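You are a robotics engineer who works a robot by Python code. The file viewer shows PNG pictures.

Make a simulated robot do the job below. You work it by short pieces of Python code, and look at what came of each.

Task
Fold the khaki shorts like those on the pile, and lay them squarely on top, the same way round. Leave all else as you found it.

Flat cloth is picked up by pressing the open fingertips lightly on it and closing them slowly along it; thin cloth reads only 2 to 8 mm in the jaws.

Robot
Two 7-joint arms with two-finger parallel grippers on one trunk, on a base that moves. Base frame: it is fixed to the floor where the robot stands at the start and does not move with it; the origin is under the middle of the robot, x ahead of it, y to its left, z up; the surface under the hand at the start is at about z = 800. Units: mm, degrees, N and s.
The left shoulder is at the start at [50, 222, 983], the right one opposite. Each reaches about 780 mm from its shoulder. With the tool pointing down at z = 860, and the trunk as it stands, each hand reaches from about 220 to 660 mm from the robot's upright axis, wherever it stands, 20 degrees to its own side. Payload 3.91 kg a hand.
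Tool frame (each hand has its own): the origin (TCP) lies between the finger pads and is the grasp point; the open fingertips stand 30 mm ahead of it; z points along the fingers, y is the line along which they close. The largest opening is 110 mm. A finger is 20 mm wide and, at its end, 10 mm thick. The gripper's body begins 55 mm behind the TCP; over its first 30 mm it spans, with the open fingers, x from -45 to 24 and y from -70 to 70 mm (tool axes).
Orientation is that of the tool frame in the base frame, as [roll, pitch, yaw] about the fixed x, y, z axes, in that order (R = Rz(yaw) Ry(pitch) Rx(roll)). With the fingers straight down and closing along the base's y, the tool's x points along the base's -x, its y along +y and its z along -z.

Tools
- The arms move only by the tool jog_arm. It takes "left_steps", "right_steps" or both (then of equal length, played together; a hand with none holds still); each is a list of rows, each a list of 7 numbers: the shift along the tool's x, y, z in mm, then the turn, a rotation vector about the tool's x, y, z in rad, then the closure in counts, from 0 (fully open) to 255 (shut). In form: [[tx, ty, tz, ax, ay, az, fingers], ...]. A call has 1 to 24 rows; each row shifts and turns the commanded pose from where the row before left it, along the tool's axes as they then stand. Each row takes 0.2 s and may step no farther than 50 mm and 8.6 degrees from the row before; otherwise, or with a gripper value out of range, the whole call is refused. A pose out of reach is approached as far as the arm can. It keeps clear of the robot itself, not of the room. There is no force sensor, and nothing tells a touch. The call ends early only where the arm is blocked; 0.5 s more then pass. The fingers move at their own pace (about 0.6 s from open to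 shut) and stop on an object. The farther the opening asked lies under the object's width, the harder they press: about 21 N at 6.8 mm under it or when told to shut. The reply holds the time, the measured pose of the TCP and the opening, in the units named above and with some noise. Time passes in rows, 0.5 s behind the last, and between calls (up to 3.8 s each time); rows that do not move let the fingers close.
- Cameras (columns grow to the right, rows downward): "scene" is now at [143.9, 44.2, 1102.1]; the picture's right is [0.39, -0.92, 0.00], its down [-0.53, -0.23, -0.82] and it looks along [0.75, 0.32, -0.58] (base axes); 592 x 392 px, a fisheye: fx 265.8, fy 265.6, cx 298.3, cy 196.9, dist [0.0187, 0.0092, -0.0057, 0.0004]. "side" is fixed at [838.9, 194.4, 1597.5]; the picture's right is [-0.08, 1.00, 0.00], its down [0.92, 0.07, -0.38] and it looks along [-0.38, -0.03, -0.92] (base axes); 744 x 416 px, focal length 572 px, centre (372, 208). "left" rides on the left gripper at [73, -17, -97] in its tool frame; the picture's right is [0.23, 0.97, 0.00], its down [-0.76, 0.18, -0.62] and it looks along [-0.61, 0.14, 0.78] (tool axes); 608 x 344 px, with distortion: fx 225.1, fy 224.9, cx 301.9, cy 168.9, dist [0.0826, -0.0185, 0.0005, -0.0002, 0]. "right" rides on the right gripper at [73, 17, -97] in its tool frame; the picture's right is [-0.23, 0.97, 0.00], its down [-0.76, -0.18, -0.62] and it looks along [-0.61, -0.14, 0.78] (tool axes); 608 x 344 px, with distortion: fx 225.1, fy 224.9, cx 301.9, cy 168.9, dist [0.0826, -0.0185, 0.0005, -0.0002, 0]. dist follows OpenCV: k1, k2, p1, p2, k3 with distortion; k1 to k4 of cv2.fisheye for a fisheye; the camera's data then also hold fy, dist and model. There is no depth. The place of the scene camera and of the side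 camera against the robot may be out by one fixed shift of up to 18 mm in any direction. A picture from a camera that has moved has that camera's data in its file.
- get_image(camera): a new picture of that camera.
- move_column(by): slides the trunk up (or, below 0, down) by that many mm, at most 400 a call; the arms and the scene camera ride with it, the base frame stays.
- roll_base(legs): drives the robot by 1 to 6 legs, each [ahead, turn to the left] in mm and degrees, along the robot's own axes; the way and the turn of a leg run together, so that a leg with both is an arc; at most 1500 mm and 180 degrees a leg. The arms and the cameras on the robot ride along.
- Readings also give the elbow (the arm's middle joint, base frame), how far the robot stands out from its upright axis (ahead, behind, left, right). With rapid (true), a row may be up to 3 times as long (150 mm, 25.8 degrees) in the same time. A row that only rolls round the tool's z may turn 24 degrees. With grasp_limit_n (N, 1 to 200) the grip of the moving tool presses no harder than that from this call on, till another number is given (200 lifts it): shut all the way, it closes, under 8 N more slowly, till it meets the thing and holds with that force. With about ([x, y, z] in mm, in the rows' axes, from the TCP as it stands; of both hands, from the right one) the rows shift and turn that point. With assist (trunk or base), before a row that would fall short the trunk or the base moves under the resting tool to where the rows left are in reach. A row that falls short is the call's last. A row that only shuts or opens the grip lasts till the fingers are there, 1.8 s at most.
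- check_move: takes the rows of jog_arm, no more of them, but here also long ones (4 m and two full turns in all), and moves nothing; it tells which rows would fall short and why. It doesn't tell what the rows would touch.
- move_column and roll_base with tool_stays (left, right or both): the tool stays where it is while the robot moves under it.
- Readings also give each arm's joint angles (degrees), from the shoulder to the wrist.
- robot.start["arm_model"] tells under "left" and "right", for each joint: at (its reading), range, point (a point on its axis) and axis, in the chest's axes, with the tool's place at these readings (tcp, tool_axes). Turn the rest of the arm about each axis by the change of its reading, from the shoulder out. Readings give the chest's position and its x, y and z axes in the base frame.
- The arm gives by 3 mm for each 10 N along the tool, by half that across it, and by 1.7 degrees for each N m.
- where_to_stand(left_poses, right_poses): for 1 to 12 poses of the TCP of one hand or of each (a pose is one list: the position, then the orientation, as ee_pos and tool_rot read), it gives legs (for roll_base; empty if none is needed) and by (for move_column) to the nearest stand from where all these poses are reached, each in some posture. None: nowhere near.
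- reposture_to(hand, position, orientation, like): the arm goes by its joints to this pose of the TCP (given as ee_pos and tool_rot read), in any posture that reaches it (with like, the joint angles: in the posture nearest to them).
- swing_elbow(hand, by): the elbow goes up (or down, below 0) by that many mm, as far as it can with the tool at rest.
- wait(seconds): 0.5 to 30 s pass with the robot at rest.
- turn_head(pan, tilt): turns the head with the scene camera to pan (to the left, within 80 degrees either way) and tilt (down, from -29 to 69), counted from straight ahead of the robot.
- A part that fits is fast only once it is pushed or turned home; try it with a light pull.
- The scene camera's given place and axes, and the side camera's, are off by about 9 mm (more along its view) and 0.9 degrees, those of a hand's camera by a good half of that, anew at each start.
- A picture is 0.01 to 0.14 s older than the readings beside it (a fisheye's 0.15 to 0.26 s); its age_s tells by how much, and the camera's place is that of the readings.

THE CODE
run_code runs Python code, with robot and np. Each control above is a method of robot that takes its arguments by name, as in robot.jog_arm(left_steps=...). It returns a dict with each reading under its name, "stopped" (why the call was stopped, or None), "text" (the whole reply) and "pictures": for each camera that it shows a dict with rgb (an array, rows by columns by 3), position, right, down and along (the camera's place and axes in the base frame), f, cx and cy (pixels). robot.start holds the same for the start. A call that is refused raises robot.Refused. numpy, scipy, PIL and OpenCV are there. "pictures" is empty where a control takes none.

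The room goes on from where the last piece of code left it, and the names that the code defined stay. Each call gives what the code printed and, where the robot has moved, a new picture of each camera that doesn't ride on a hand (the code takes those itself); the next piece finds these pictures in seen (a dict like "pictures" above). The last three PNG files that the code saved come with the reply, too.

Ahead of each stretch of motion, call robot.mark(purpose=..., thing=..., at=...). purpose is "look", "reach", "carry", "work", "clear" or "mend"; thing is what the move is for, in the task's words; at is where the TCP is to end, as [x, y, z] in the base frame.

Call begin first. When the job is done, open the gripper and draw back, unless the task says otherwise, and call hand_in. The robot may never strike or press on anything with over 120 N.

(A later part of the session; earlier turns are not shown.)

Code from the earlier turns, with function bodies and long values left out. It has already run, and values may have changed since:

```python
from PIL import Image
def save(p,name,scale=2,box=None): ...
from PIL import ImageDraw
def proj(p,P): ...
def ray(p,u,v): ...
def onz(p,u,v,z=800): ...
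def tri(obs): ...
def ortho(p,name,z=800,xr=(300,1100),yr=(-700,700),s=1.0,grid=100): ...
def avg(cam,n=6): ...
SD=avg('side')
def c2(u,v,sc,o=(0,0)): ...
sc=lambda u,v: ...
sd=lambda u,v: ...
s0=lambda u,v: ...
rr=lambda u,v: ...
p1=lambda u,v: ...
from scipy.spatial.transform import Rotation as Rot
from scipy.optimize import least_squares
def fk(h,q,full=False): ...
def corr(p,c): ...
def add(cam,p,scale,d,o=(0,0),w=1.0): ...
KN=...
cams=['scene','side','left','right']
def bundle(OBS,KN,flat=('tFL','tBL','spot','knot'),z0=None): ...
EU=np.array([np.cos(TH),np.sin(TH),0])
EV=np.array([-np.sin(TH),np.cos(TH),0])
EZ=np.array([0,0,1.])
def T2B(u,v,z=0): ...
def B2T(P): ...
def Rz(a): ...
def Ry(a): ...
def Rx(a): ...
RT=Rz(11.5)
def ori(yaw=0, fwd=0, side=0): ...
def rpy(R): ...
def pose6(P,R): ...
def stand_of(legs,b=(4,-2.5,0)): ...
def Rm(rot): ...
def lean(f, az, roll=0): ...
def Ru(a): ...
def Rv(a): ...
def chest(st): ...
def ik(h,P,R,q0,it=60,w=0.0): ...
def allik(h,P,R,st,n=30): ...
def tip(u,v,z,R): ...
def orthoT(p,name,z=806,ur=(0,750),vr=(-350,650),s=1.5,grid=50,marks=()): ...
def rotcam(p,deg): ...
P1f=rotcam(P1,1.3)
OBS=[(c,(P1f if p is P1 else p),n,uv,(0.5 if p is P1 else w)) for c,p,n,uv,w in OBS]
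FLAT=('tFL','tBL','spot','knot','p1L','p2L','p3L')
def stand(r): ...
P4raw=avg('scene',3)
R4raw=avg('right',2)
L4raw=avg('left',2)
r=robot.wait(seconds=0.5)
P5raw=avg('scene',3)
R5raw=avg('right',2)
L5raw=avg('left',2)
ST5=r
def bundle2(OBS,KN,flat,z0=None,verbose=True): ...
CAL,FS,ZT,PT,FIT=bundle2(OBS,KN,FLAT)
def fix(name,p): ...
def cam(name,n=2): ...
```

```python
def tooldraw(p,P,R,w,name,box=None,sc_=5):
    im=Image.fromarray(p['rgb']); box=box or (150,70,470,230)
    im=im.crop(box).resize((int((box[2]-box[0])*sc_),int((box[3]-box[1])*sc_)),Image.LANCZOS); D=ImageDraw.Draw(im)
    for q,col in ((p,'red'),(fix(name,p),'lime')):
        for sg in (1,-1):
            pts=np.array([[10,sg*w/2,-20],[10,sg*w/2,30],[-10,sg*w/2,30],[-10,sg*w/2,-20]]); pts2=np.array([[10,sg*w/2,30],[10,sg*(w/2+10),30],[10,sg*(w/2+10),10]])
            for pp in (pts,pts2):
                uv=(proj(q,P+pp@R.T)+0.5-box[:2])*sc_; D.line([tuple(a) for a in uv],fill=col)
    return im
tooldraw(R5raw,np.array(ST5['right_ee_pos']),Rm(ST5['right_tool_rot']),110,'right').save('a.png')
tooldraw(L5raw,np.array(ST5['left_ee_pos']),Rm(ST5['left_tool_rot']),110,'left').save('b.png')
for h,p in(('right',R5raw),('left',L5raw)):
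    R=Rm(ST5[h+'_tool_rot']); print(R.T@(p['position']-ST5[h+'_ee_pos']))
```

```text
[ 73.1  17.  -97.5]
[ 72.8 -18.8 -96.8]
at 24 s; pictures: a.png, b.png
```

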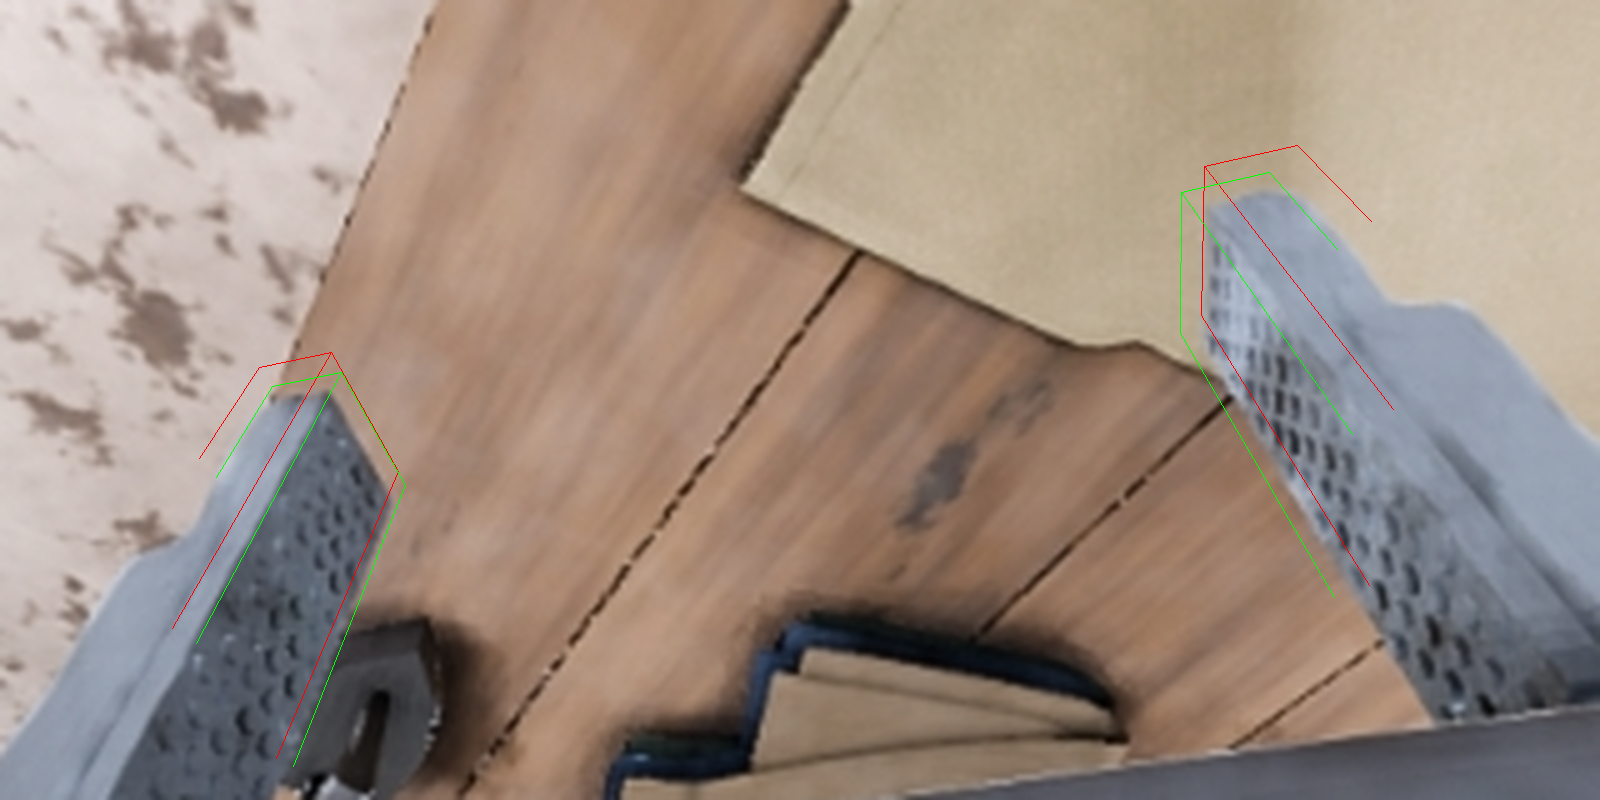

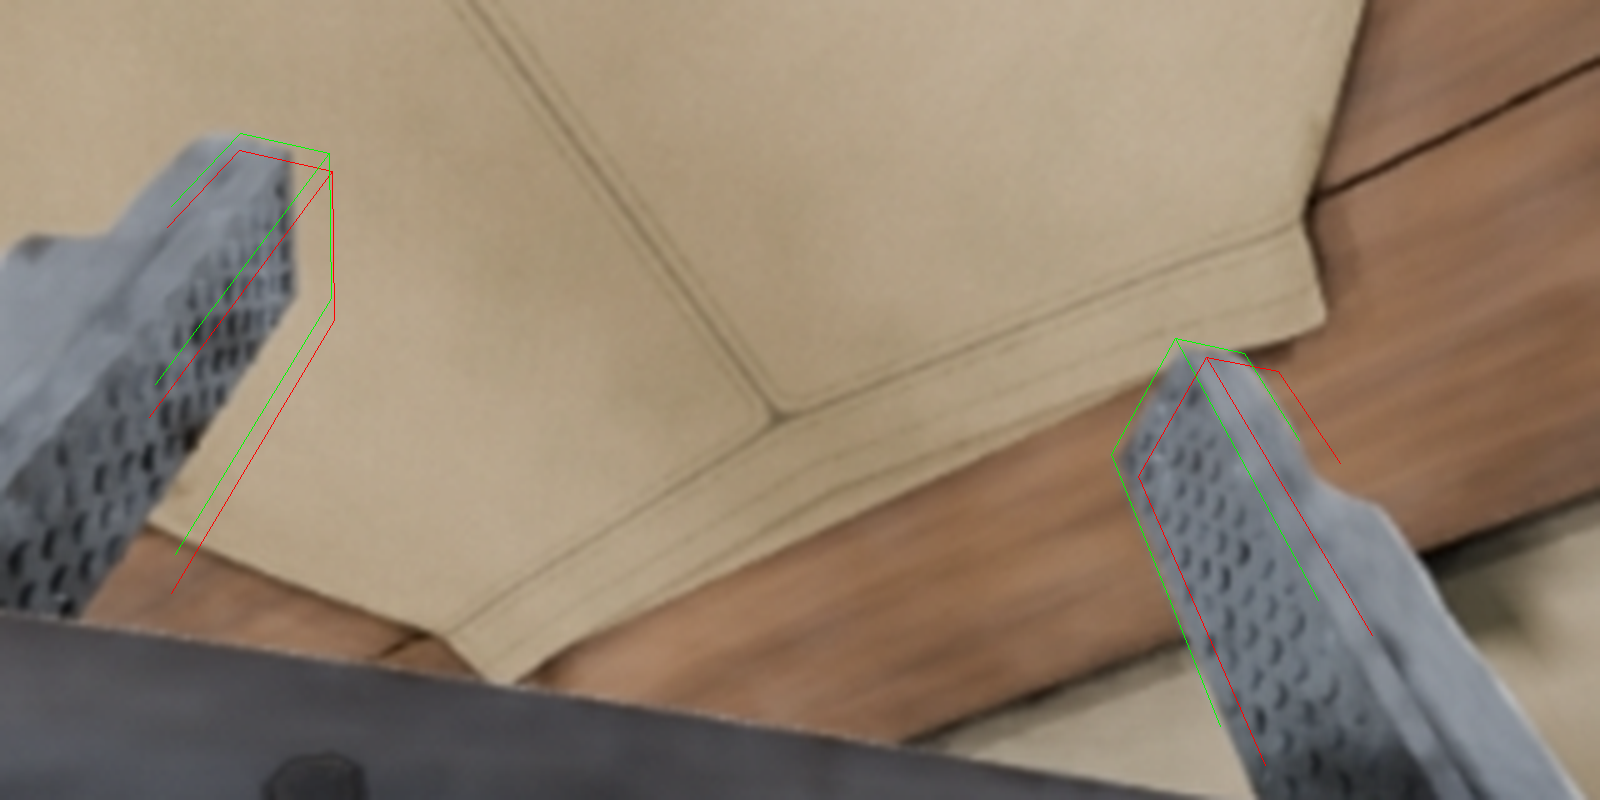

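```python
NOM={}
for h,p,sg in(('right',R5raw,1),('left',L5raw,-1)):
    q=dict(p); R=Rm(ST5[h+'_tool_rot'])
    q['position']=np.array([73,17*sg,-97.])
    for k in('right','down','along'): q[k]=R.T@p[k]
    NOM[h]=q
add('right',NOM['right'],5,dict(fa=(330,393),fb=(391,497),fc=(1210,208),fd=(1209,350)),(150,70),2.5)
add('left',NOM['left'],5,dict(fa=(291,150),fb=(297,293),fc=(1184,345),fd=(1118,458)),(150,70),2.5)
KN.update(fa=[10,-55,30],fb=[-10,-55,30],fc=[10,55,30],fd=[-10,55,30])
CAL,FS,ZT,PT,FIT=bundle2(OBS,KN,FLAT)
np.set_printoptions(precision=3); print(CAL,FS,ZT); np.set_printoptions(precision=1)
for k,v in PT.items(): print(k,B2T(v))
```

```text
0 scene [-0.16, -0.34, -0.11] rms 1.17 [('l0p', [2.0, -1.1]), ('l0m', [1.7, -0.7]), ('r0p', [-0.2, -2.2]), ('r0m', [-4.1, -2.6]), ('legA', [-2.5, -0.2]), ('WL', [1.8, -0.2])]
1 scene [-0.05, 0.39, 0.56] rms 0.69 [('r1m', [-3.0, -1.0])]
2 side [0.0, 0.0, 0.0] rms 1.50 [('r0m', [1.1, -3.5]), ('r0p', [0.2, -3.4]), ('l0m', [0.6, -3.9]), ('l0p', [-0.5, -3.9])]
3 side [-0.0, -0.0, -0.0] rms 0.11 []
4 left [-0.03, -0.0, 0.0] rms 0.30 []
5 right [-0.06, 0.02, 0.01] rms 0.38 []
6 left [0.01, 0.05, -0.01] rms 0.93 [('hemLo', [1.8, -0.0])]
7 right [0.1, 0.05, -0.02] rms 0.50 []
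8 scene [-0.15, 0.05, 0.05] rms 0.90 [('r2p', [2.6, -2.0]), ('p3L', [-0.7, -1.7])]
9 scene [-0.04, 0.07, 0.01] rms 0.63 [('band', [-1.1, 1.7])]
10 right [-0.09, -0.01, 0.03] rms 0.47 []
11 left [-0.01, 0.02, -0.01] rms 0.15 []
12 right [-0.02, -0.01, 0.01] rms 0.82 [('spot', [-1.0, 2.1])]
13 right [0.04, -0.02, 0.01] rms 0.36 []
14 left [0.02, -0.06, 0.01] rms 0.39 []
15 scene [-0.04, -0.43, -0.07] rms 0.42 []
16 right [0.01, -0.01, -0.03] rms 0.99 [('fb', [1.4, 2.1])]
17 left [-0.01, -0.01, 0.0] rms 0.74 []
{'scene': array([ 7.318,  0.017, -2.675, -0.625, -0.126,  0.462]), 'side': array([-2.024, -2.058, -0.138, -0.44 , -0.239, -0.018]), 'left': array([ 2.511,  0.812,  2.043, -0.393, -0.166, -0.224]), 'right': array([-0.543, -5.232,  1.07 , -0.281,  0.121,  0.347])} {'scene': np.float64(1.0015943463614017), 'side': np.float64(1.0004183058851182), 'left': np.float64(0.9957744545985728), 'right': np.float64(0.9953230946172644)} 798.4707429357205
FL [ 466.2 -353.9  840.8]
FR [ 558.  -604.2  844.9]
WL [ 246.6 -521.8  841.3]
WR [ 316.6 -705.1  838.3]
band [548.9 109.  802.8]
crotch [318.3 110.6 800.7]
hemLi [131.2 144.6 801.8]
hemLo [131.  426.2 806.7]
hemRi [131.   75.3 802.4]
hemRo [ 131.  -205.8  806.2]
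knot [226.4 555.8 801. ]
legA [ 282.2 -394.1  832.1]
legB [ 277.2 -416.   835.3]
notch [ 306.  -486.9  839.7]
p1L [191.4 607.3 798.1]
p2L [382.4 605.3 798. ]
p3L [573.2 605.7 798.4]
spot [ 295.4 -290.6  799.2]
tBL [759.1 607.4 798.3]
tFL [  2.8 607.  797.9]
wL [607.1 300.6 818.8]
wR [612.6 -87.6 806.4]
at 24 s; pictures: none, as the robot has not moved
```

```python
ZT=799.0
from scipy.spatial.transform import Slerp
def slerp(R0,R1,t): return Rot.from_rotvec(t*Rot.from_matrix(R1@R0.T).as_rotvec()).as_matrix()@R0
def tcp(tipT,R): return T2B(*tipT)-30*R[:,2]
def cnt(w): return float(np.clip(round(255*(1-w/110)),0,255))
def body(h,w=60):
    sg=1 if h=='right' else -1; hw=max(64,w/2+17)
    pts=[(x,y,z) for x in(-24,24) for y in(-hw,hw) for z in(-55,-110)]+[(-47,y,z) for y in(-22,22) for z in(-55,-100)]
    pts+=[(73+a,17*sg+b,-97+c) for a in(-18,30) for b in(-24,24) for c in(-30,12)]
    return np.array(pts,float)
def low(h,P,R,w=60): return (P+body(h,w)@R.T)[:,2].min()
def sim(h,path,q0,st):
    out=[];q=np.array(q0,float)
    for i,(P,R) in enumerate(path):
        c,C=chest(st[i] if isinstance(st,list) else st)
        q,e=ik(h,C.T@(P-c),C.T@R,q); pts=fk(h,q,True)[2]
        out.append(q); print(i,np.round(q).astype(int),'err %.0f'%e,'elbow',B2T(c+C@pts[3]).round(),'tip',B2T(P+30*R[:,2]).round(),'low %.0f'%(low(h,P,R)-ZT))
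    return out
ST=stand(r)
RW0=lean(31,-35,180); GW=np.array([572,-62.])
RH0=lean(12,90,0); GH=np.array([215,-180.])
def fold1(t):
    th=np.pi*t; rw=109.5-GW[1]
    w=np.array([GW[0],109.5-rw*np.cos(th)-22*t,ZT+6+0.85*rw*np.sin(th)+26*t]); RW=Ru(-35*t)@RW0
    return w,RW
def hem1(th):
    th=np.radians(th); t=th/np.pi; rh=110.5-GH[1]
    p=np.array([GH[0]+70*np.sin(th)**4-15*t,110.5-rh*np.cos(th)-25*t,ZT+4+0.8*rh*np.sin(th)+18*t]); R=Rv(-12*np.sin(th))@Ru(-40*t)@RH0
    return p,R
ts=np.linspace(0,1,9)
pl=[(tcp(*fold1(t)),fold1(t)[1]) for t in ts]; pr=[(tcp(*hem1(108*t)),hem1(108*t)[1]) for t in ts]
ql=sim('left',pl,[95,25,-100,45,-95,60,23],ST)
print([round(np.linalg.norm(fold1(t)[0]-hem1(108*t)[0])) for t in ts])
hs=np.linspace(-45,10,5)
pr2=pr+[pr[-1]]*5+[(tcp(*hem1(a)),hem1(a)[1]) for a in (130,150,165,180)]
sts=[ST]*9+[(ST[0],ST[1],a,ST[3]) for a in hs]+[(ST[0],ST[1],10,ST[3])]*4
qr=sim('right',pr2,[100,12,-114,53,-44,84,78],sts)
```

```text
0 [  83   26 -100   33  -94   48   22] err 0 elbow [ 288.  211. 1054.] tip [572. -62. 805.] low 55
1 [  89   35 -100   47  -95   50   27] err 0 elbow [ 304.  254. 1085.] tip [572. -52. 864.] low 108
2 [ 95  46 -99  60 -95  51  30] err 0 elbow [ 312.  311. 1107.] tip [572. -17. 915.] low 154
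3 [ 98  58 -97  71 -93  51  28] err 0 elbow [ 308.  374. 1114.] tip [572.  36. 949.] low 183
4 [ 99  71 -96  79 -89  50  23] err 0 elbow [ 290.  435. 1108.] tip [572.  98. 964.] low 191
5 [ 96  82 -94  83 -81  46  13] err 0 elbow [ 265.  486. 1098.] tip [572. 161. 956.] low 177
6 [ 91  89 -96  83 -66  39  -2] err 0 elbow [ 241.  518. 1091.] tip [572. 214. 928.] low 143
7 [  86   92 -102   79  -42   32  -26] err 0 elbow [ 231.  528. 1088.] tip [572. 249. 884.] low 91
8 [  81   89 -111   72   -7   29  -57] err 0 elbow [ 242.  516. 1082.] tip [572. 259. 831.] low 30
[376, 378, 381, 380, 372, 362, 356, 360, 377]
0 [  91   -6 -120   35  -52   76   78] err 0 elbow [ -59. -166. 1087.] tip [ 215. -180.  803.] low 82
1 [ 101   -1 -119   49  -53   73   86] err 0 elbow [ -77. -184. 1137.] tip [ 214. -174.  859.] low 137
2 [ 109    1 -118   59  -53   72   93] err 0 elbow [ -89. -183. 1180.] tip [ 216. -152.  911.] low 188
3 [ 116   -2 -116   63  -53   72  100] err 0 elbow [ -90. -164. 1214.] tip [ 224. -116.  958.] low 233
4 [ 121   -8 -114   62  -52   74  106] err 0 elbow [ -78. -129. 1236.] tip [240. -68. 996.] low 270
5 [ 125  -18 -112   55  -51   77  110] err 0 elbow [ -59.  -79. 1245.] tip [ 260.  -10. 1024.] low 295
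6 [121 -21 -97  52 -67  82 123] err 32 elbow [ -46.  -67. 1230.] tip [ 275.   54. 1041.] low 309
7 [126 -21 -97  56 -67  78 136] err 91 elbow [ -55.  -58. 1249.] tip [ 276.  120. 1044.] low 310
8 [131 -21 -96  61 -67  74 150] err 150 elbow [ -65.  -48. 1268.] tip [ 263.  185. 1035.] low 300
9 [131 -21 -96  61 -67  74 150] err 150 elbow [ -65.  -48. 1268.] tip [ 263.  185. 1035.] low 300
10 [125 -21 -99  59 -67  85 147] err 61 elbow [   4.  -22. 1247.] tip [ 263.  185. 1035.] low 300
11 [ 125  -15 -103   66  -66   91  149] err 0 elbow [  54.   -5. 1251.] tip [ 263.  185. 1035.] low 300
12 [ 127    2 -106   82  -66   90  160] err 0 elbow [  99.  -30. 1267.] tip [ 263.  185. 1035.] low 300
13 [ 131   18 -111   96  -66   91  169] err 0 elbow [ 142.  -45. 1275.] tip [ 263.  185. 1035.] low 300
14 [ 135   -7 -123   83  -49   83  170] err 0 elbow [ 112.   82. 1292.] tip [228. 279. 994.] low 258
15 [ 123  -21 -123   67  -49   88  170] err 5 elbow [ 119.  153. 1231.] tip [207. 341. 934.] low 195
16 [ 87 -21 -88  53 -99 113 170] err 20 elbow [ 154.  162. 1079.] tip [202. 368. 880.] low 137
17 [  76  -21  -86   54 -109  113  170] err 29 elbow [ 147.  161. 1030.] tip [200. 376. 821.] low 75
at 24 s; pictures: none, as the robot has not moved
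```

```python
from scipy.interpolate import CubicSpline,PchipInterpolator
RH0=lean(10,90,180)
def spline(keys,ts=None):
    # keys: list of (tipT,R); returns f(t)->(tipT,R)
    ts=np.linspace(0,1,len(keys)) if ts is None else np.array(ts,float)
    Pp=np.array([k[0] for k in keys],float); R0=keys[0][1]
    rv=np.array([Rot.from_matrix(k[1]@R0.T).as_rotvec() for k in keys])
    a=CubicSpline(ts,Pp,bc_type='natural'); b=CubicSpline(ts,rv,bc_type='natural')
    return lambda t:(a(t),Rot.from_rotvec(b(t)).as_matrix()@R0)
fH=spline([((193,-184,ZT+3),RH0),((200,-155,ZT+105),Rv(-5)@RH0),((235,-65,ZT+190),Rv(-14)@Ru(6)@RH0),((275,35,ZT+222),Rv(-24)@Ru(14)@RH0),((300,115,ZT+215),Rv(-30)@Ru(20)@RH0)])
fW=spline([((547,-42,ZT+5),RW0),((555,-15,ZT+90),Ru(-8)@RW0),((565,85,ZT+150),Ru(-18)@RW0),((571,200,ZT+120),Ru(-27)@RW0),((572,259,ZT+32),Ru(-35)@RW0)])
fH2=spline([fH(1),((265,260,ZT+200),Rv(-15)@Ru(-5)@RH0),((225,345,ZT+125),Rv(-6)@Ru(-22)@RH0),((197,383,ZT+22),Ru(-35)@RH0)])
print([round(np.linalg.norm(fW(t)[0]-fH(t)[0])) for t in ts])
pr2=[(tcp(*fH(t)),fH(t)[1]) for t in ts]; pr2+=[pr2[-1]]*5+[(tcp(*fH2(t)),fH2(t)[1]) for t in (.25,.5,.75,1)]
hs=np.linspace(-45,20,5); sts=[ST]*9+[(ST[0],ST[1],a,ST[3]) for a in hs]+[(ST[0],ST[1],20,ST[3])]*4
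qr=sim('right',pr2,r['right_joint angles'],sts)
RW0=lean(30,-35,180)
Ppre=tcp((560,-55,ZT+70),RW0)
c,C=chest(ST)
qpre,e=ik('left',C.T@(Ppre-c),C.T@RW0,[100,25,-110,45,-85,55,23]); print(qpre,e)
q0=np.array(r['left_joint angles'])
for t in np.linspace(0,1,11):
    P,Q,pts,_=fk('left',q0+(qpre-q0)*t,True); print(round(t,1),B2T(c+C@P).round(),B2T(c+C@pts[3]).round(),(RT.T@C@Q[:,2]).round(1))
```

```text
[381, 383, 382, 375, 365, 357, 354, 354, 358]
0 [ 81   4 -88  49 -87  85 -91] err 0 elbow [ -94. -201. 1047.] tip [ 193. -184.  802.] low 79
1 [ 86   7 -86  57 -86  87 -86] err 0 elbow [-103. -214. 1071.] tip [ 194. -175.  854.] low 130
2 [ 90   8 -83  62 -84  89 -81] err 0 elbow [-105. -217. 1093.] tip [ 200. -155.  904.] low 178
3 [ 93   6 -80  65 -82  89 -76] err 0 elbow [ -99. -210. 1111.] tip [ 215. -116.  951.] low 219
4 [ 95   3 -76  66 -80  86 -72] err 0 elbow [ -87. -197. 1122.] tip [235. -65. 989.] low 247
5 [ 95  -1 -74  67 -80  81 -69] err 0 elbow [ -73. -181. 1125.] tip [ 256.  -13. 1012.] low 259
6 [ 94  -5 -73  67 -81  76 -67] err 0 elbow [ -60. -165. 1121.] tip [ 275.   35. 1021.] low 258
7 [ 93  -9 -73  67 -83  70 -66] err 0 elbow [ -48. -149. 1113.] tip [ 289.   77. 1020.] low 249
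8 [ 91 -13 -73  66 -85  66 -65] err 0 elbow [ -38. -132. 1104.] tip [ 300.  115. 1014.] low 236
9 [ 91 -13 -73  66 -85  66 -65] err 0 elbow [ -38. -132. 1104.] tip [ 300.  115. 1014.] low 236
10 [ 91  10 -74  86 -89  64 -50] err 0 elbow [   4. -187. 1101.] tip [ 300.  115. 1014.] low 236
11 [ 90  33 -74 104 -93  65 -38] err 0 elbow [  46. -223. 1100.] tip [ 300.  115. 1014.] low 236
12 [ 90  57 -72 119 -94  66 -30] err 0 elbow [  81. -243. 1098.] tip [ 300.  115. 1014.] low 236
13 [ 89  84 -69 132 -91  66 -27] err 0 elbow [  93. -249. 1099.] tip [ 300.  115. 1014.] low 236
14 [ 96  42 -72 118 -95  98   2] err 0 elbow [ 225.  -87. 1123.] tip [ 274.  228. 1007.] low 264
15 [ 97  17 -80  96 -92 107   9] err 0 elbow [ 239.   46. 1129.] tip [244. 311. 968.] low 240
16 [ 91   1 -88  78 -92 108   8] err 0 elbow [ 219.  127. 1099.] tip [217. 357. 899.] low 171
17 [ 83 -13 -96  57 -93 108   1] err 0 elbow [ 180.  190. 1057.] tip [197. 383. 821.] low 83
[  95.2   31.3 -112.8   45.8  -86.4   51.6   27.8] 0.0166828452944836
0.0 [ 387.  203. 1080.] [ 243.  451. 1235.] [-0.  0. -1.]
0.1 [ 499.  271. 1067.] [ 235.  492. 1202.] [ 0.4 -0.1 -0.9]
0.2 [ 582.  344. 1045.] [ 232.  517. 1158.] [ 0.6 -0.  -0.8]
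0.3 [ 638.  384. 1012.] [ 235.  523. 1111.] [ 0.8  0.  -0.6]
0.4 [673. 368. 978.] [ 246.  510. 1067.] [ 0.9 -0.  -0.4]
0.5 [687. 291. 949.] [ 261.  480. 1033.] [ 0.9 -0.2 -0.3]
0.6 [669. 174. 926.] [ 279.  437. 1014.] [ 0.8 -0.5 -0.2]
0.7 [617.  52. 905.] [ 295.  386. 1013.] [ 0.6 -0.8 -0.2]
0.8 [555. -35. 879.] [ 306.  332. 1030.] [ 0.3 -0.8 -0.4]
0.9 [524. -64. 863.] [ 308.  280. 1063.] [ 0.2 -0.7 -0.7]
1.0 [548. -46. 895.] [ 299.  236. 1109.] [ 0.4 -0.3 -0.9]
at 24 s; pictures: none, as the robot has not moved
```

```python
CMD={}; GR={'left':0.,'right':0.}
def sync(r,hands=('left','right')):
    for h in hands: CMD[h]=(np.array(r[h+'_ee_pos'],float),Rm(r[h+'_tool_rot']))
def mkrows(h,pts,start=None):
    P,R=start or CMD[h]; rows=[]
    for P1,R1,g in pts:
        rows.append([float(a) for a in list(R.T@(P1-P))+list(Rot.from_matrix(R.T@R1).as_rotvec())+[g]]); P,R=P1,R1
    return rows
def ease(n,a=0.3):
    t=(np.arange(n)+0.5)/n; v=np.minimum(1,np.minimum(t/a,(1-t)/a)*0.85+0.15) if a>0 else np.ones(n); return np.cumsum(v)/v.sum()
def tipof(h): P,R=CMD[h]; return B2T(P+30*R[:,2])
def sample(f,n,g0,g1=None,a=0.3):
    g1=g0 if g1 is None else g1; out=[]
    for t in ease(n,a):
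        p,R=f(t); out.append((tcp(p,R),R,float(round(g0+(g1-g0)*t))))
    return out
def line(h,tip1,R1,long=False):
    p0=tipof(h); R0=CMD[h][1]; rv=Rot.from_matrix(R1@R0.T).as_rotvec()
    if long: a=np.linalg.norm(rv); rv=rv/a*(a-2*np.pi)
    return lambda t:(p0+(np.array(tip1,float)-p0)*t,Rot.from_rotvec(rv*t).as_matrix()@R0)
def chk(**kw):
    w=robot.check_move(**{h+'_steps':mkrows(h,p) for h,p in kw.items()}); print(w['text']); return w
def maxstep(h,p):
    a=np.array(mkrows(h,p)); return round(np.linalg.norm(a[:,:3],axis=1).max(),1),round(np.degrees(np.linalg.norm(a[:,3:6],axis=1).max()),1)
sync(r)
for R1,lg in((RW0,False),(RW0,True),(lean(30,-35,0),False)):
    p=sample(line('left',(560,-55,ZT+70),R1,lg),24,0,a=0); print(maxstep('left',p)); w=chk(left=p)
print(w.keys())
p=sample(line('right',(167,-182,ZT+70),RH0),16,0); print(maxstep('right',p)); chk(right=p);
```

```text
(np.float64(15.2), np.float64(7.1))
left hand would fall short: row 21, 22, 23, 24 (row 21: joint 1, 2 at its end (1 is at the shoulder); short by 12.0 mm and 6.0 degrees; another posture of the arm reaches the last pose; with assist the robot looks for a place from which the rows are in reach)
(np.float64(15.3), np.float64(7.9))
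left hand would fall short: row 21, 22, 23, 24 (row 21: joint 2, 7 at its end (1 is at the shoulder); short by 4.0 mm and 2.0 degrees; another posture of the arm reaches the last pose; with assist the robot looks for a place from which the rows are in reach)
(np.float64(14.7), np.float64(1.3))
left hand would fall short: row 21, 22, 23, 24 (row 21: joint 1, 2 at its end (1 is at the shoulder); short by 8.0 mm and 1.0 degrees; another posture of the arm reaches the last pose; with assist the robot looks for a place from which the rows are in reach)
dict_keys(['stopped', 'text', 'left hand would fall short', 'pictures'])
(np.float64(22.9), np.float64(3.9))
every row is in reach
at 24 s; pictures: scene, side
```

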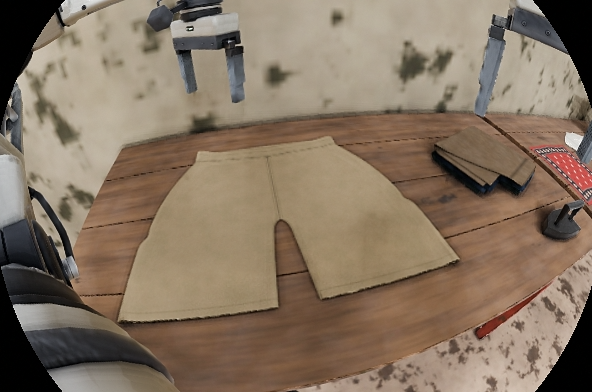

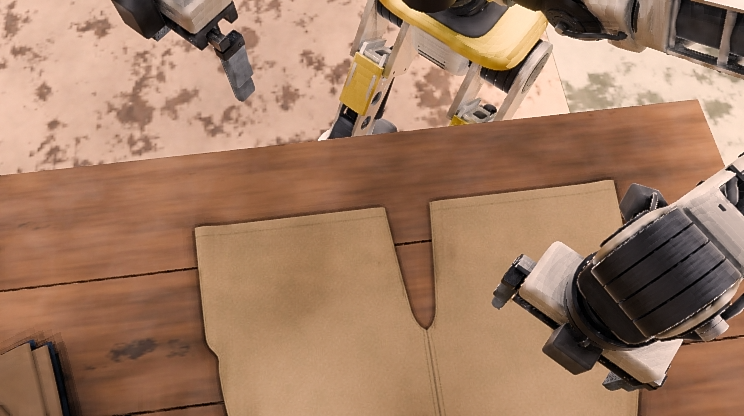

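```python
Ppre=tcp((540,-42,ZT+115),RW0)
qpre,e=ik('left',C.T@(Ppre-c),C.T@RW0,[95,31,-105,45,-90,55,25]); print(qpre,e)
robot.mark(purpose="reach",thing="khaki shorts, right waist corner",at=[float(a) for a in Ppre])
try:
    r=robot.reposture_to(hand='left',position=[float(a) for a in Ppre],orientation=[float(a) for a in rpy(RW0)],like=[float(a) for a in qpre])
    print(r['stopped']); print(r['text'])
    CMD['left']=(Ppre,RW0)
    L6=cam('left'); save(L6,'a.png',2.5)
except robot.Refused as ex: print('refused',ex)
```

```text
[ 100.    38.  -107.9   58.7  -93.5   58.4   34.2] 0.1758327398303389
None
time: 29.4
left_ee_pos: [924.4, 154.2, 939.1]
left_tool_rot: [-180.0, -29.9, -23.9]
left_grip_width: 110.1
left_joint angles: [99.7, 38.2, -107.0, 58.7, -94.0, 59.0, 33.8]
left_elbow: [649.6, 408.7, 1126.7]
right_ee_pos: [500.9, -9.4, 1145.2]
right_tool_rot: [180.0, -0.1, 146.4]
right_grip_width: 110.0
right_joint angles: [111.8, 14.9, -71.7, 82.4, -70.2, 115.3, -104.5]
right_elbow: [296.2, -167.9, 1205.4]
trunk travel left (down, up): [-334.0, 148.0]
robot x, y, heading: [186.4, 241.6, -33.5]
stands out: [698.0, 293.0, 457.0, 348.0]
chest position: [185.9, 242.9, 1090.9]
chest axes: [[0.8335, -0.5526, 0.0], [0.5526, 0.8335, 0.0], [0.0, 0.0, 1.0]]
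head pan, tilt: [33.1, 42.0]
at 29 s; pictures: scene, side, a.png
```

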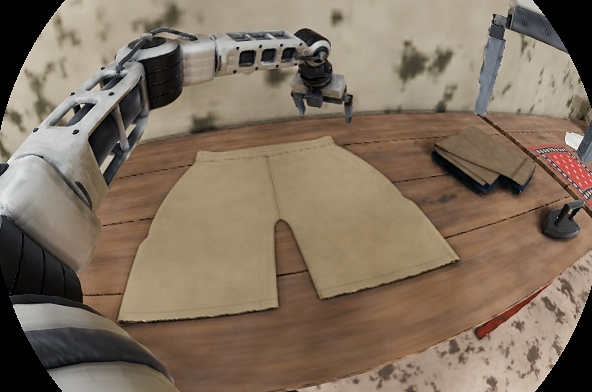

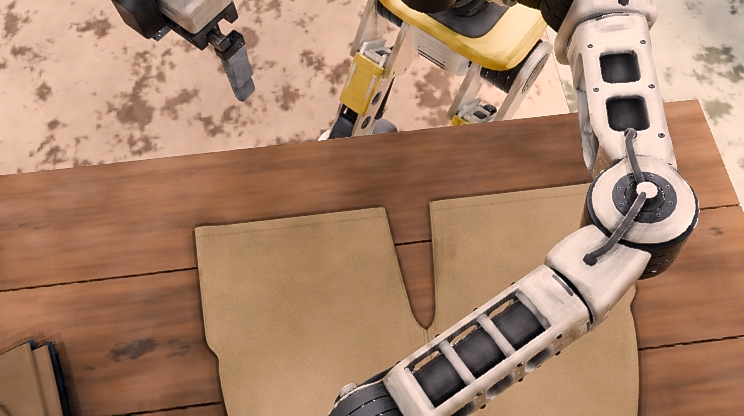

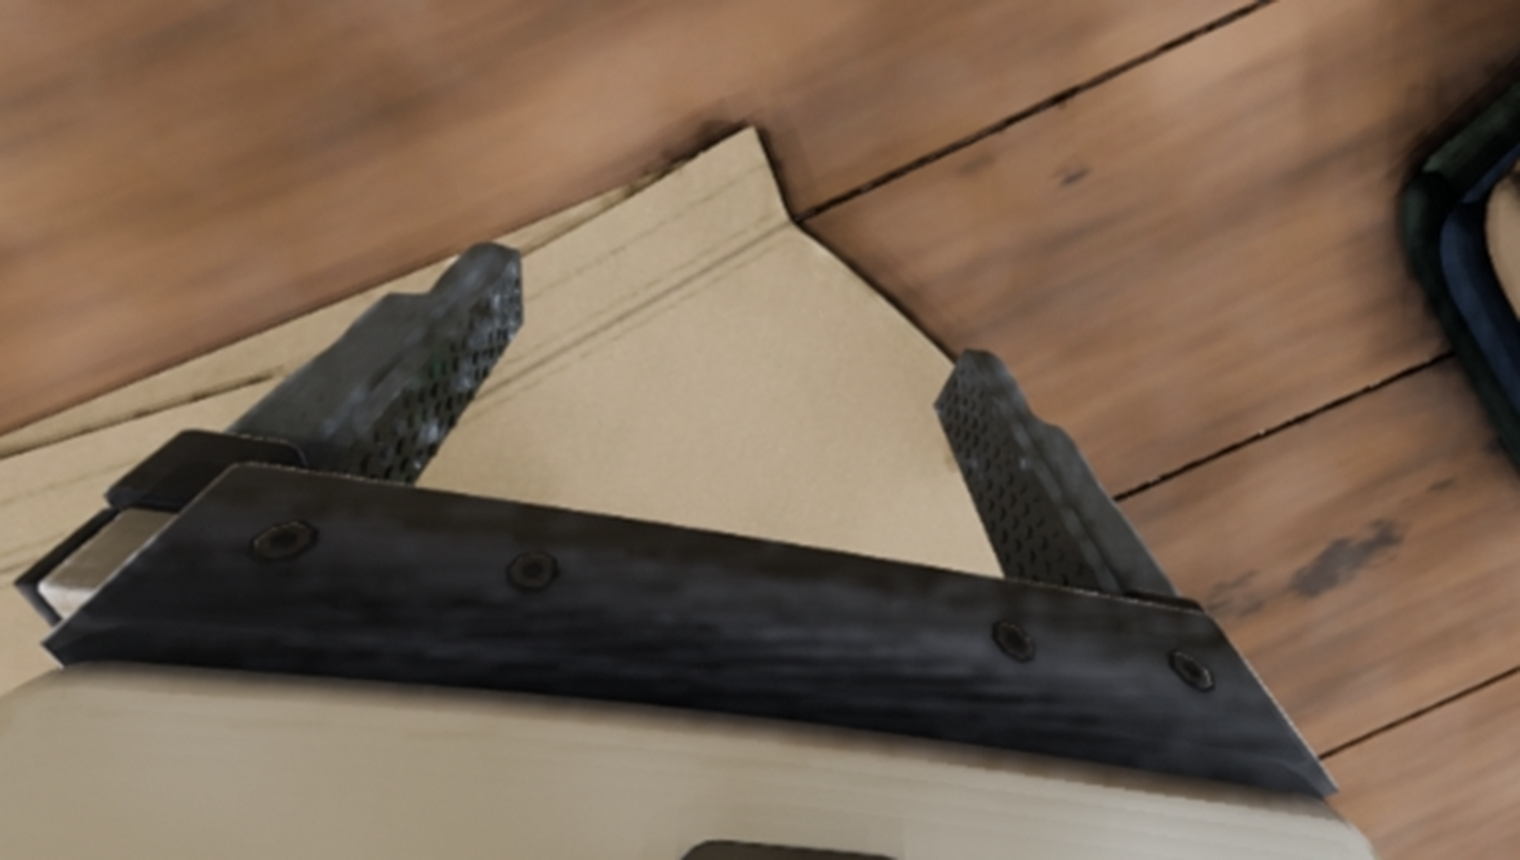

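```python
def go(verbose=True,**kw):
    global r
    hs=[h for h in('left','right') if h in kw]; extra={k:v for k,v in kw.items() if k not in hs}
    n=len(kw[hs[0]])
    for i in range(0,n,24):
        args={h+'_steps':mkrows(h,kw[h][i:i+24]) for h in hs}
        r=robot.jog_arm(**args,**extra)
        for h in hs: P,R,g=kw[h][i:i+24][-1]; CMD[h]=(P,R); GR[h]=g
        if r['stopped']:
            print('STOPPED',r['stopped']); print(r['text']); sync(r,hs); return False
    if verbose: show(hs)
    return True
def show(hs=('left','right')):
    for h in hs:
        P=np.array(r[h+'_ee_pos']); R=Rm(r[h+'_tool_rot'])
        print(h,'t',r['time'],'tip',B2T(P+30*R[:,2]),'dev',B2T(P+30*R[:,2])-tipof(h),'rot',np.degrees(RT.T@Rot.from_matrix(R@CMD[h][1].T).as_rotvec()),'w',r[h+'_grip_width'],'q',np.round(r[h+'_joint angles']).astype(int))
show()
print(B2T(onz(L6,*c2(755,126,2.5),z=810)),B2T(onz(L6,*c2(797,223,2.5),z=803)))
pl=sample(line('left',(573,-60,ZT+38),RW0),12,0,cnt(60))
pr=sample(line('right',(167,-184,ZT+32),RH0),12,0,cnt(58))
print(maxstep('left',pl),maxstep('right',pr))
w=chk(left=pl,right=pr)
if 'every row' in w['text']:
    robot.mark(purpose="reach",thing="khaki shorts, right waist and hem corners",at=[float(a) for a in pr[-1][0]])
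    go(left=pl,right=pr)
    L7=cam('left'); R7=cam('right'); save(L7,'a.png',2.5); save(R7,'b.png',2.5)
```

```text
left t 29.4 tip [539.4 -41.9 913.1] dev [-0.6  0.1 -0.9] rot [ 0.1  0.1 -0.4] w 110.1 q [ 100   38 -107   59  -94   59   34]
right t 29.4 tip [  79.5 -109.  1115.2] dev [0. 0. 0.] rot [0. 0. 0.] w 110.0 q [ 112   15  -72   82  -70  115 -104]
[609.2 -89.  810. ] [568.9 -92.4 803. ]
(np.float64(9.5), np.float64(0.0)) (np.float64(34.4), np.float64(5.1))
every row is in reach
left t 32.5 tip [572.8 -60.4 837.8] dev [-0.2 -0.4  0.8] rot [0.1 0.  0. ] w 59.9 q [  88   27 -104   34  -89   52   21]
right t 32.5 tip [ 169.  -183.2  833.5] dev [2.  0.8 2.5] rot [-0.1 -0.1 -0.1] w 58.0 q [ 89  11 -98  61 -77  82 -86]
at 32 s; pictures: scene, side, a.png, b.png
```

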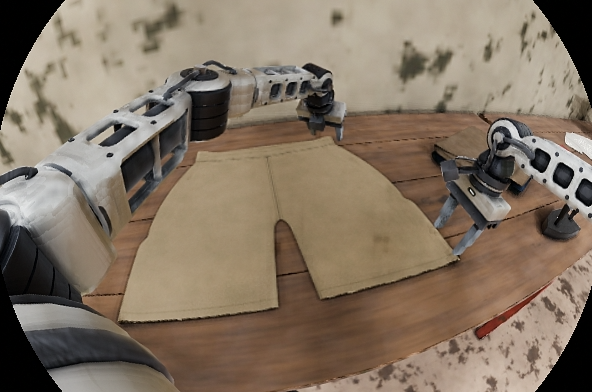

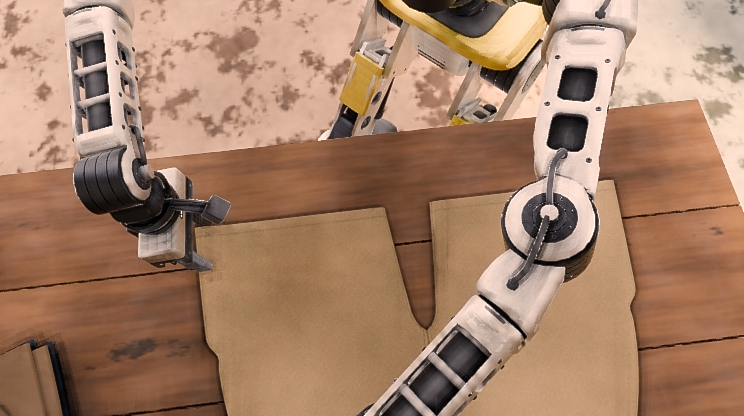

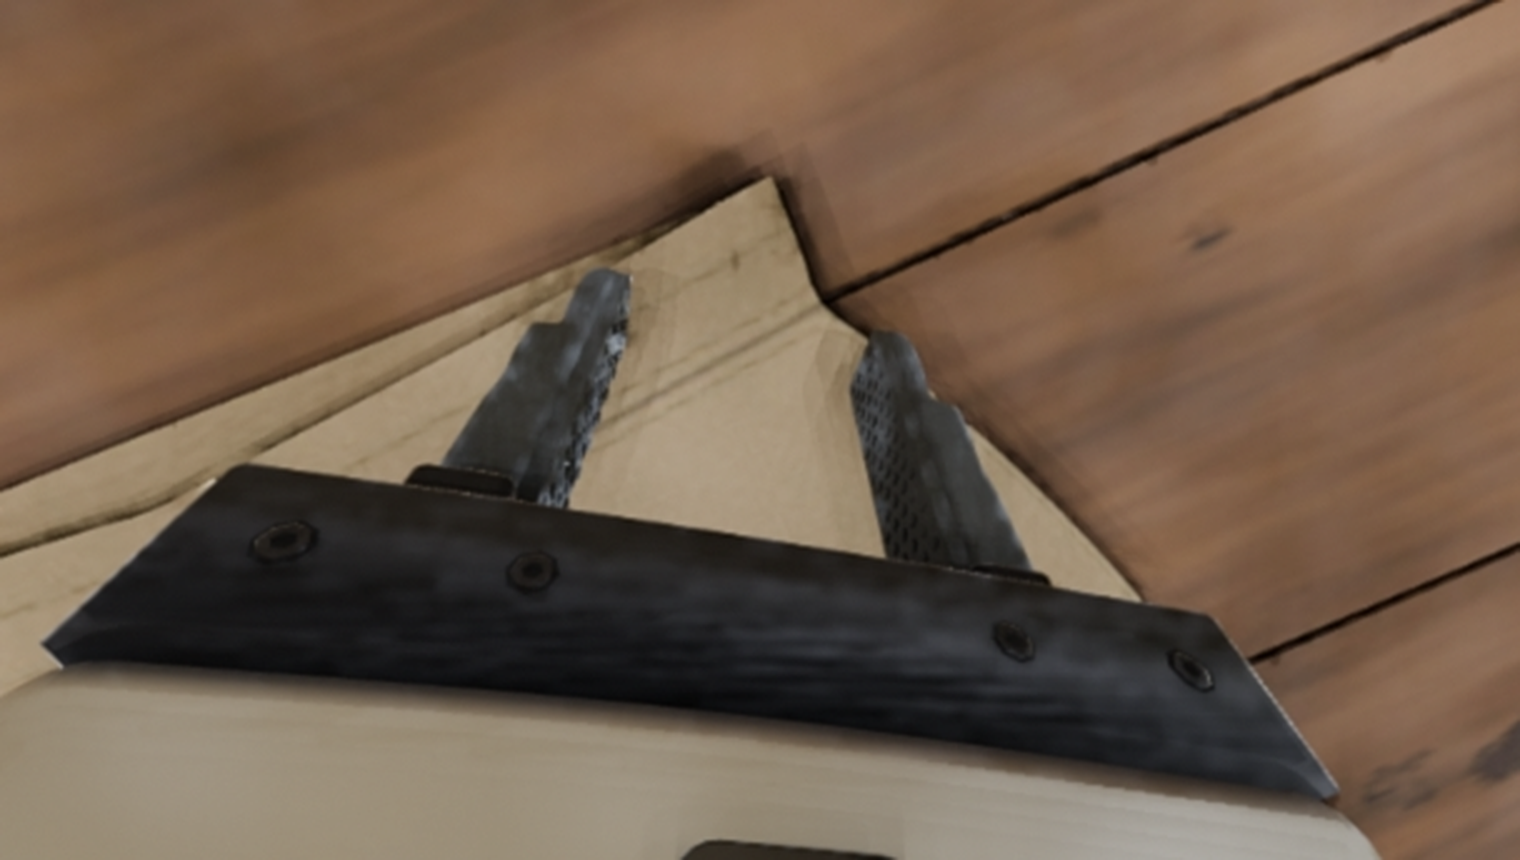

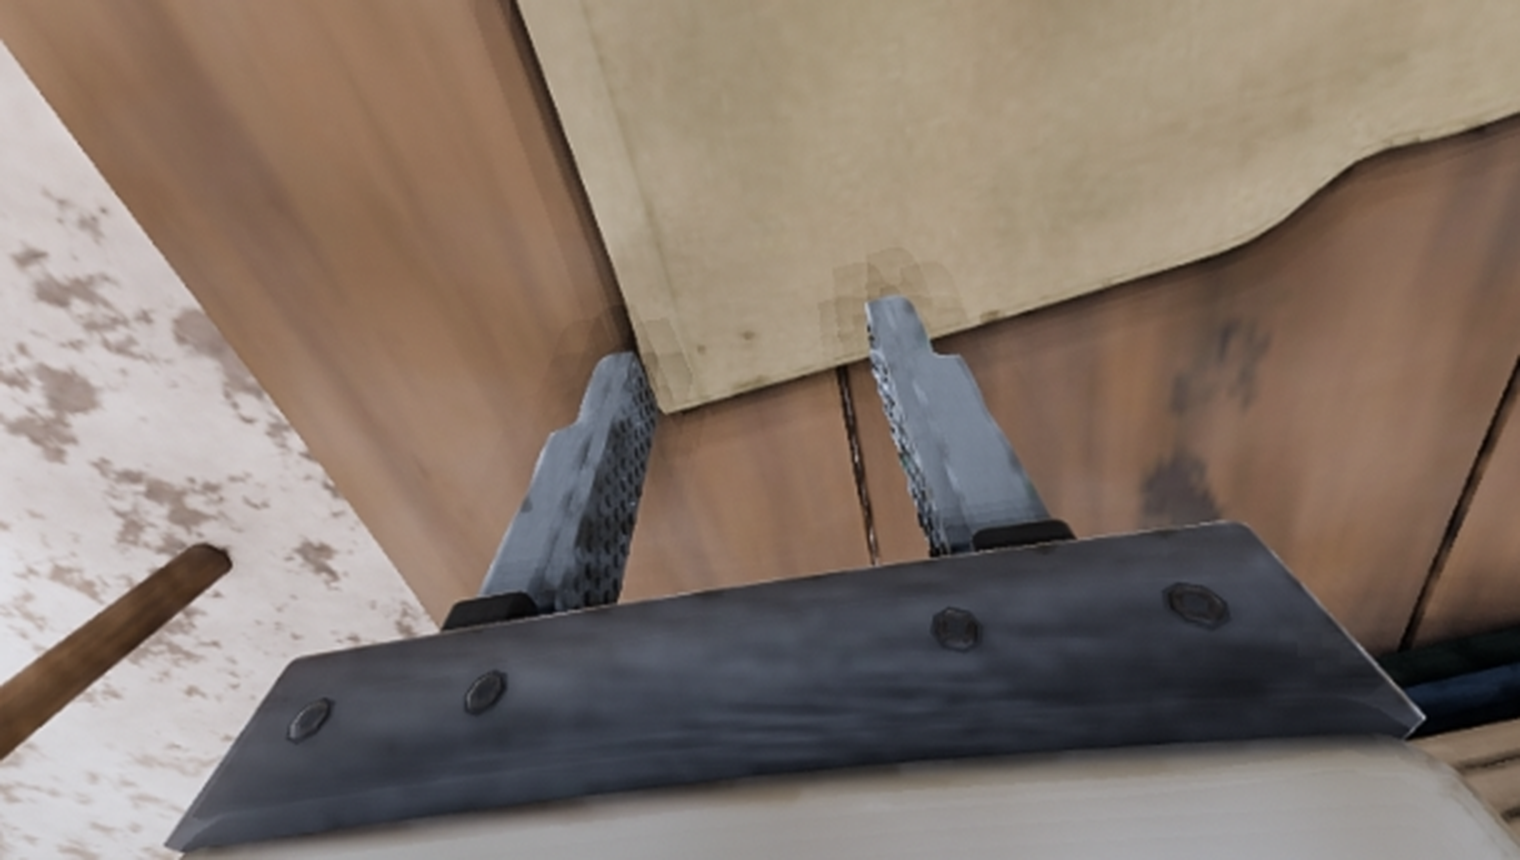

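```python
def tt(*obs):
    X,e=tri([(p,)+c2(u,v,s_) for p,u,v,s_ in obs]); return B2T(X),np.round(e,1)
L5=fix('left',L5raw); R5=fix('right',R5raw); SDc=fix('side',SD)
print('wR',tt((L6,755,126,2.5),(L7,772,177,2.5)),tt((L6,755,126,2.5),(L7,772,177,2.5),(L5,627,518,2.5)))
print('knot2',tt((L6,1073,177,2.5),(L7,1208,238,2.5)))
print('hemRo',tt((R7,664,413,2.5),(R5,746,269,2.5)),tt((R7,664,413,2.5),(SDc,468,547,2.4)))
print('plank',tt((R7,842,367,2.5),(R5,804,301,2.5)))
print('floor leg',B2T(onz(R7,*c2(225,557,2.5),z=0)),B2T(onz(R7,*c2(0,730,2.5),z=500)))
for i in range(3): print(robot.get_image(camera='right')['pictures']['right']['position'])
def fingers(h,tipT,R,w):
    out=[]
    for sg in(1,-1):
        c_=[B2T(T2B(*tipT)+R@[x,sg*y,0])[:2] for x,y in((10,w/2),(10,w/2+10),(-10,w/2+10),(-10,w/2),(10,w/2))]; out.append(np.array(c_))
    return out
orthoT(L6,'a.png',z=805,ur=(480,660),vr=(-160,60),s=4,grid=20,marks=fingers('left',(575,-58,805),RW0,60))
orthoT(R7,'b.png',z=803,ur=(80,260),vr=(-260,-100),s=4,grid=20,marks=fingers('right',(167,-186,805),RH0,58))
```

```text
wR (array([610.2, -89.5, 805.9]), array([0.3, 0.3])) (array([611.1, -88.9, 805.7]), array([1.4, 0.9, 2.2]))
knot2 (array([ 537.3, -220.2,  794.2]), array([0.2, 0.2]))
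hemRo (array([ 131.7, -206.5,  805.1]), array([0.5, 0.5])) (array([ 133.3, -204.3,  811.7]), array([0.7, 0.7]))
plank (array([ 191.7, -208.9,  793.1]), array([0.2, 0.2]))
floor leg [-1199.2  -730.6     0. ] [-953.5 -618.3  500. ]
[610.3 -13.3 970.9]
[610.3 -13.3 970.9]
[610.3 -13.3 970.9]
at 32 s; pictures: a.png, b.png
```

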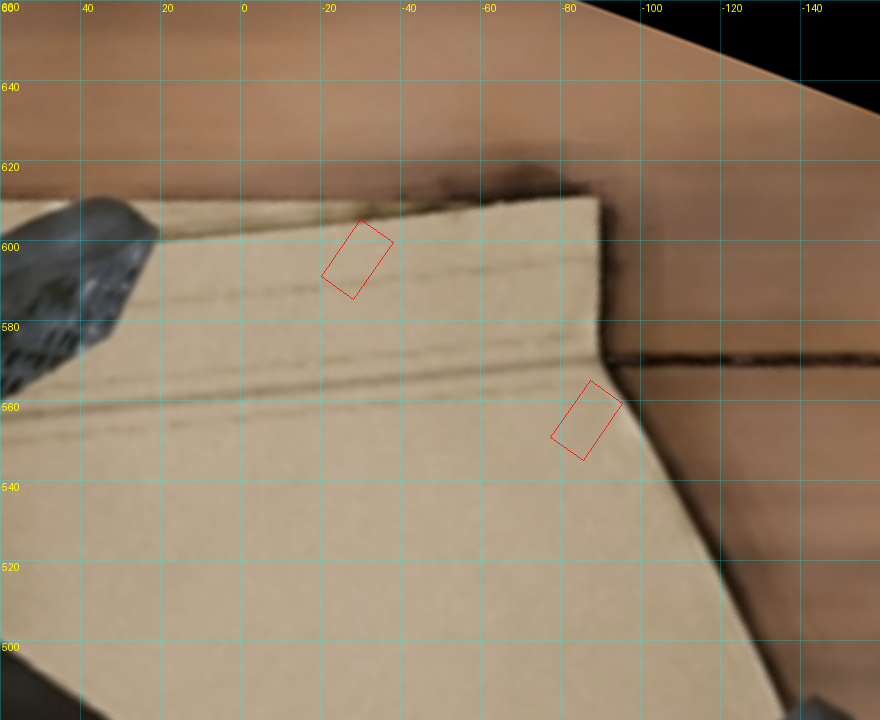

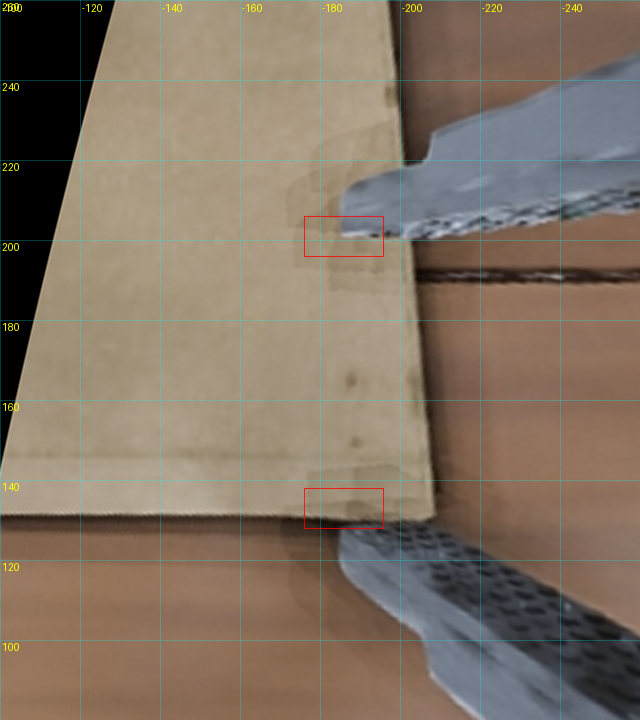

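```python
def still(h,n,g=None): return [(CMD[h][0],CMD[h][1],GR[h] if g is None else g)]*n
pl=sample(line('left',(578,-61,804),RW0),6,cnt(60))
w=chk(left=pl)
robot.mark(purpose="reach",thing="khaki shorts, right waist corner",at=[float(a) for a in pl[-1][0]])
go(left=pl); show(['right'])
L8=cam('left'); save(L8,'a.png',4,(150,30,470,230))
```

```text
every row is in reach
left t 34.1 tip [578.9 -60.1 807.7] dev [0.9 0.9 3.7] rot [ 0.2 -0.1  0.2] w 59.9 q [  83   22 -102   23  -87   49   15]
right t 34.1 tip [ 169.5 -183.5  833.5] dev [2.5 0.5 2.5] rot [-0.1 -0.2 -0. ] w 58.0 q [ 89  11 -98  61 -77  82 -86]
at 34 s; pictures: scene, side, a.png
```

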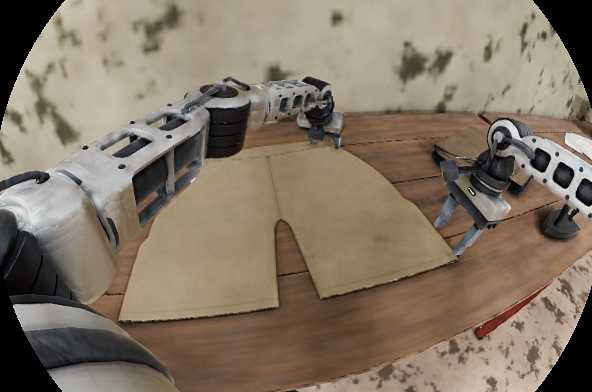

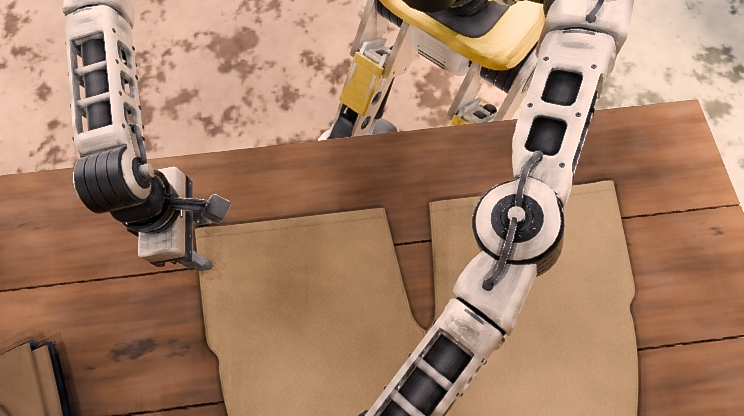

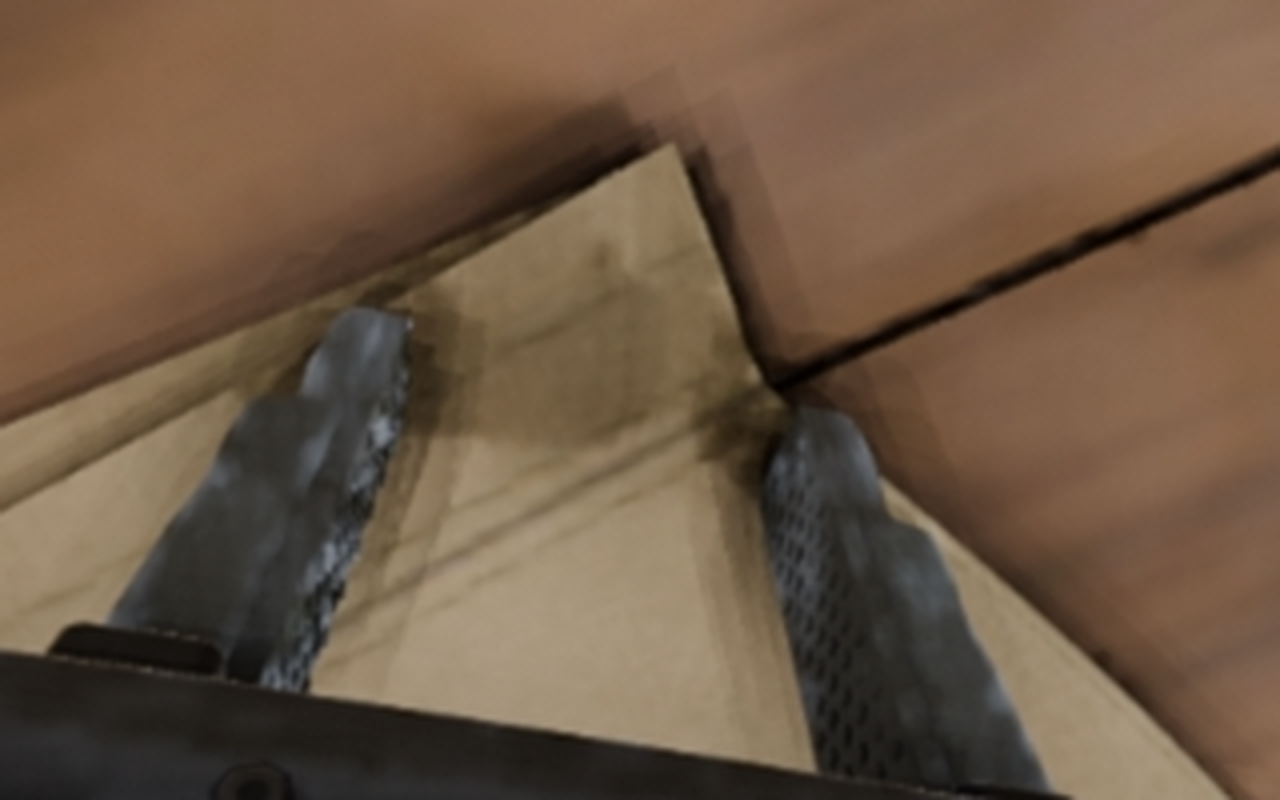

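```python
CMD['right']=(CMD['right'][0]+2.2*EU+0.6*EV+2.3*EZ,CMD['right'][1])
pl=sample(line('left',(558,-45,804),RW0),12,cnt(60),255,a=0)+[]
pl+=[pl[-1]]*2
robot.mark(purpose="work",thing="khaki shorts, pinch the right waist corner",at=[float(a) for a in pl[-1][0]])
go(left=pl)
L9=cam('left'); save(L9,'a.png',4,(150,30,470,230))
R9=cam('right'); orthoT(R9,'b.png',z=803,ur=(80,260),vr=(-260,-100),s=4,grid=20,marks=fingers('right',(167,-186,805),RH0,58))
```

```text
left t 37.0 tip [559.1 -46.8 807.8] dev [ 1.1 -1.8  3.8] rot [-0.2 -0.3 -0. ] w 5.1 q [  86   32 -106   46  -94   47   30]
at 37 s; pictures: scene, side, a.png, b.png
```

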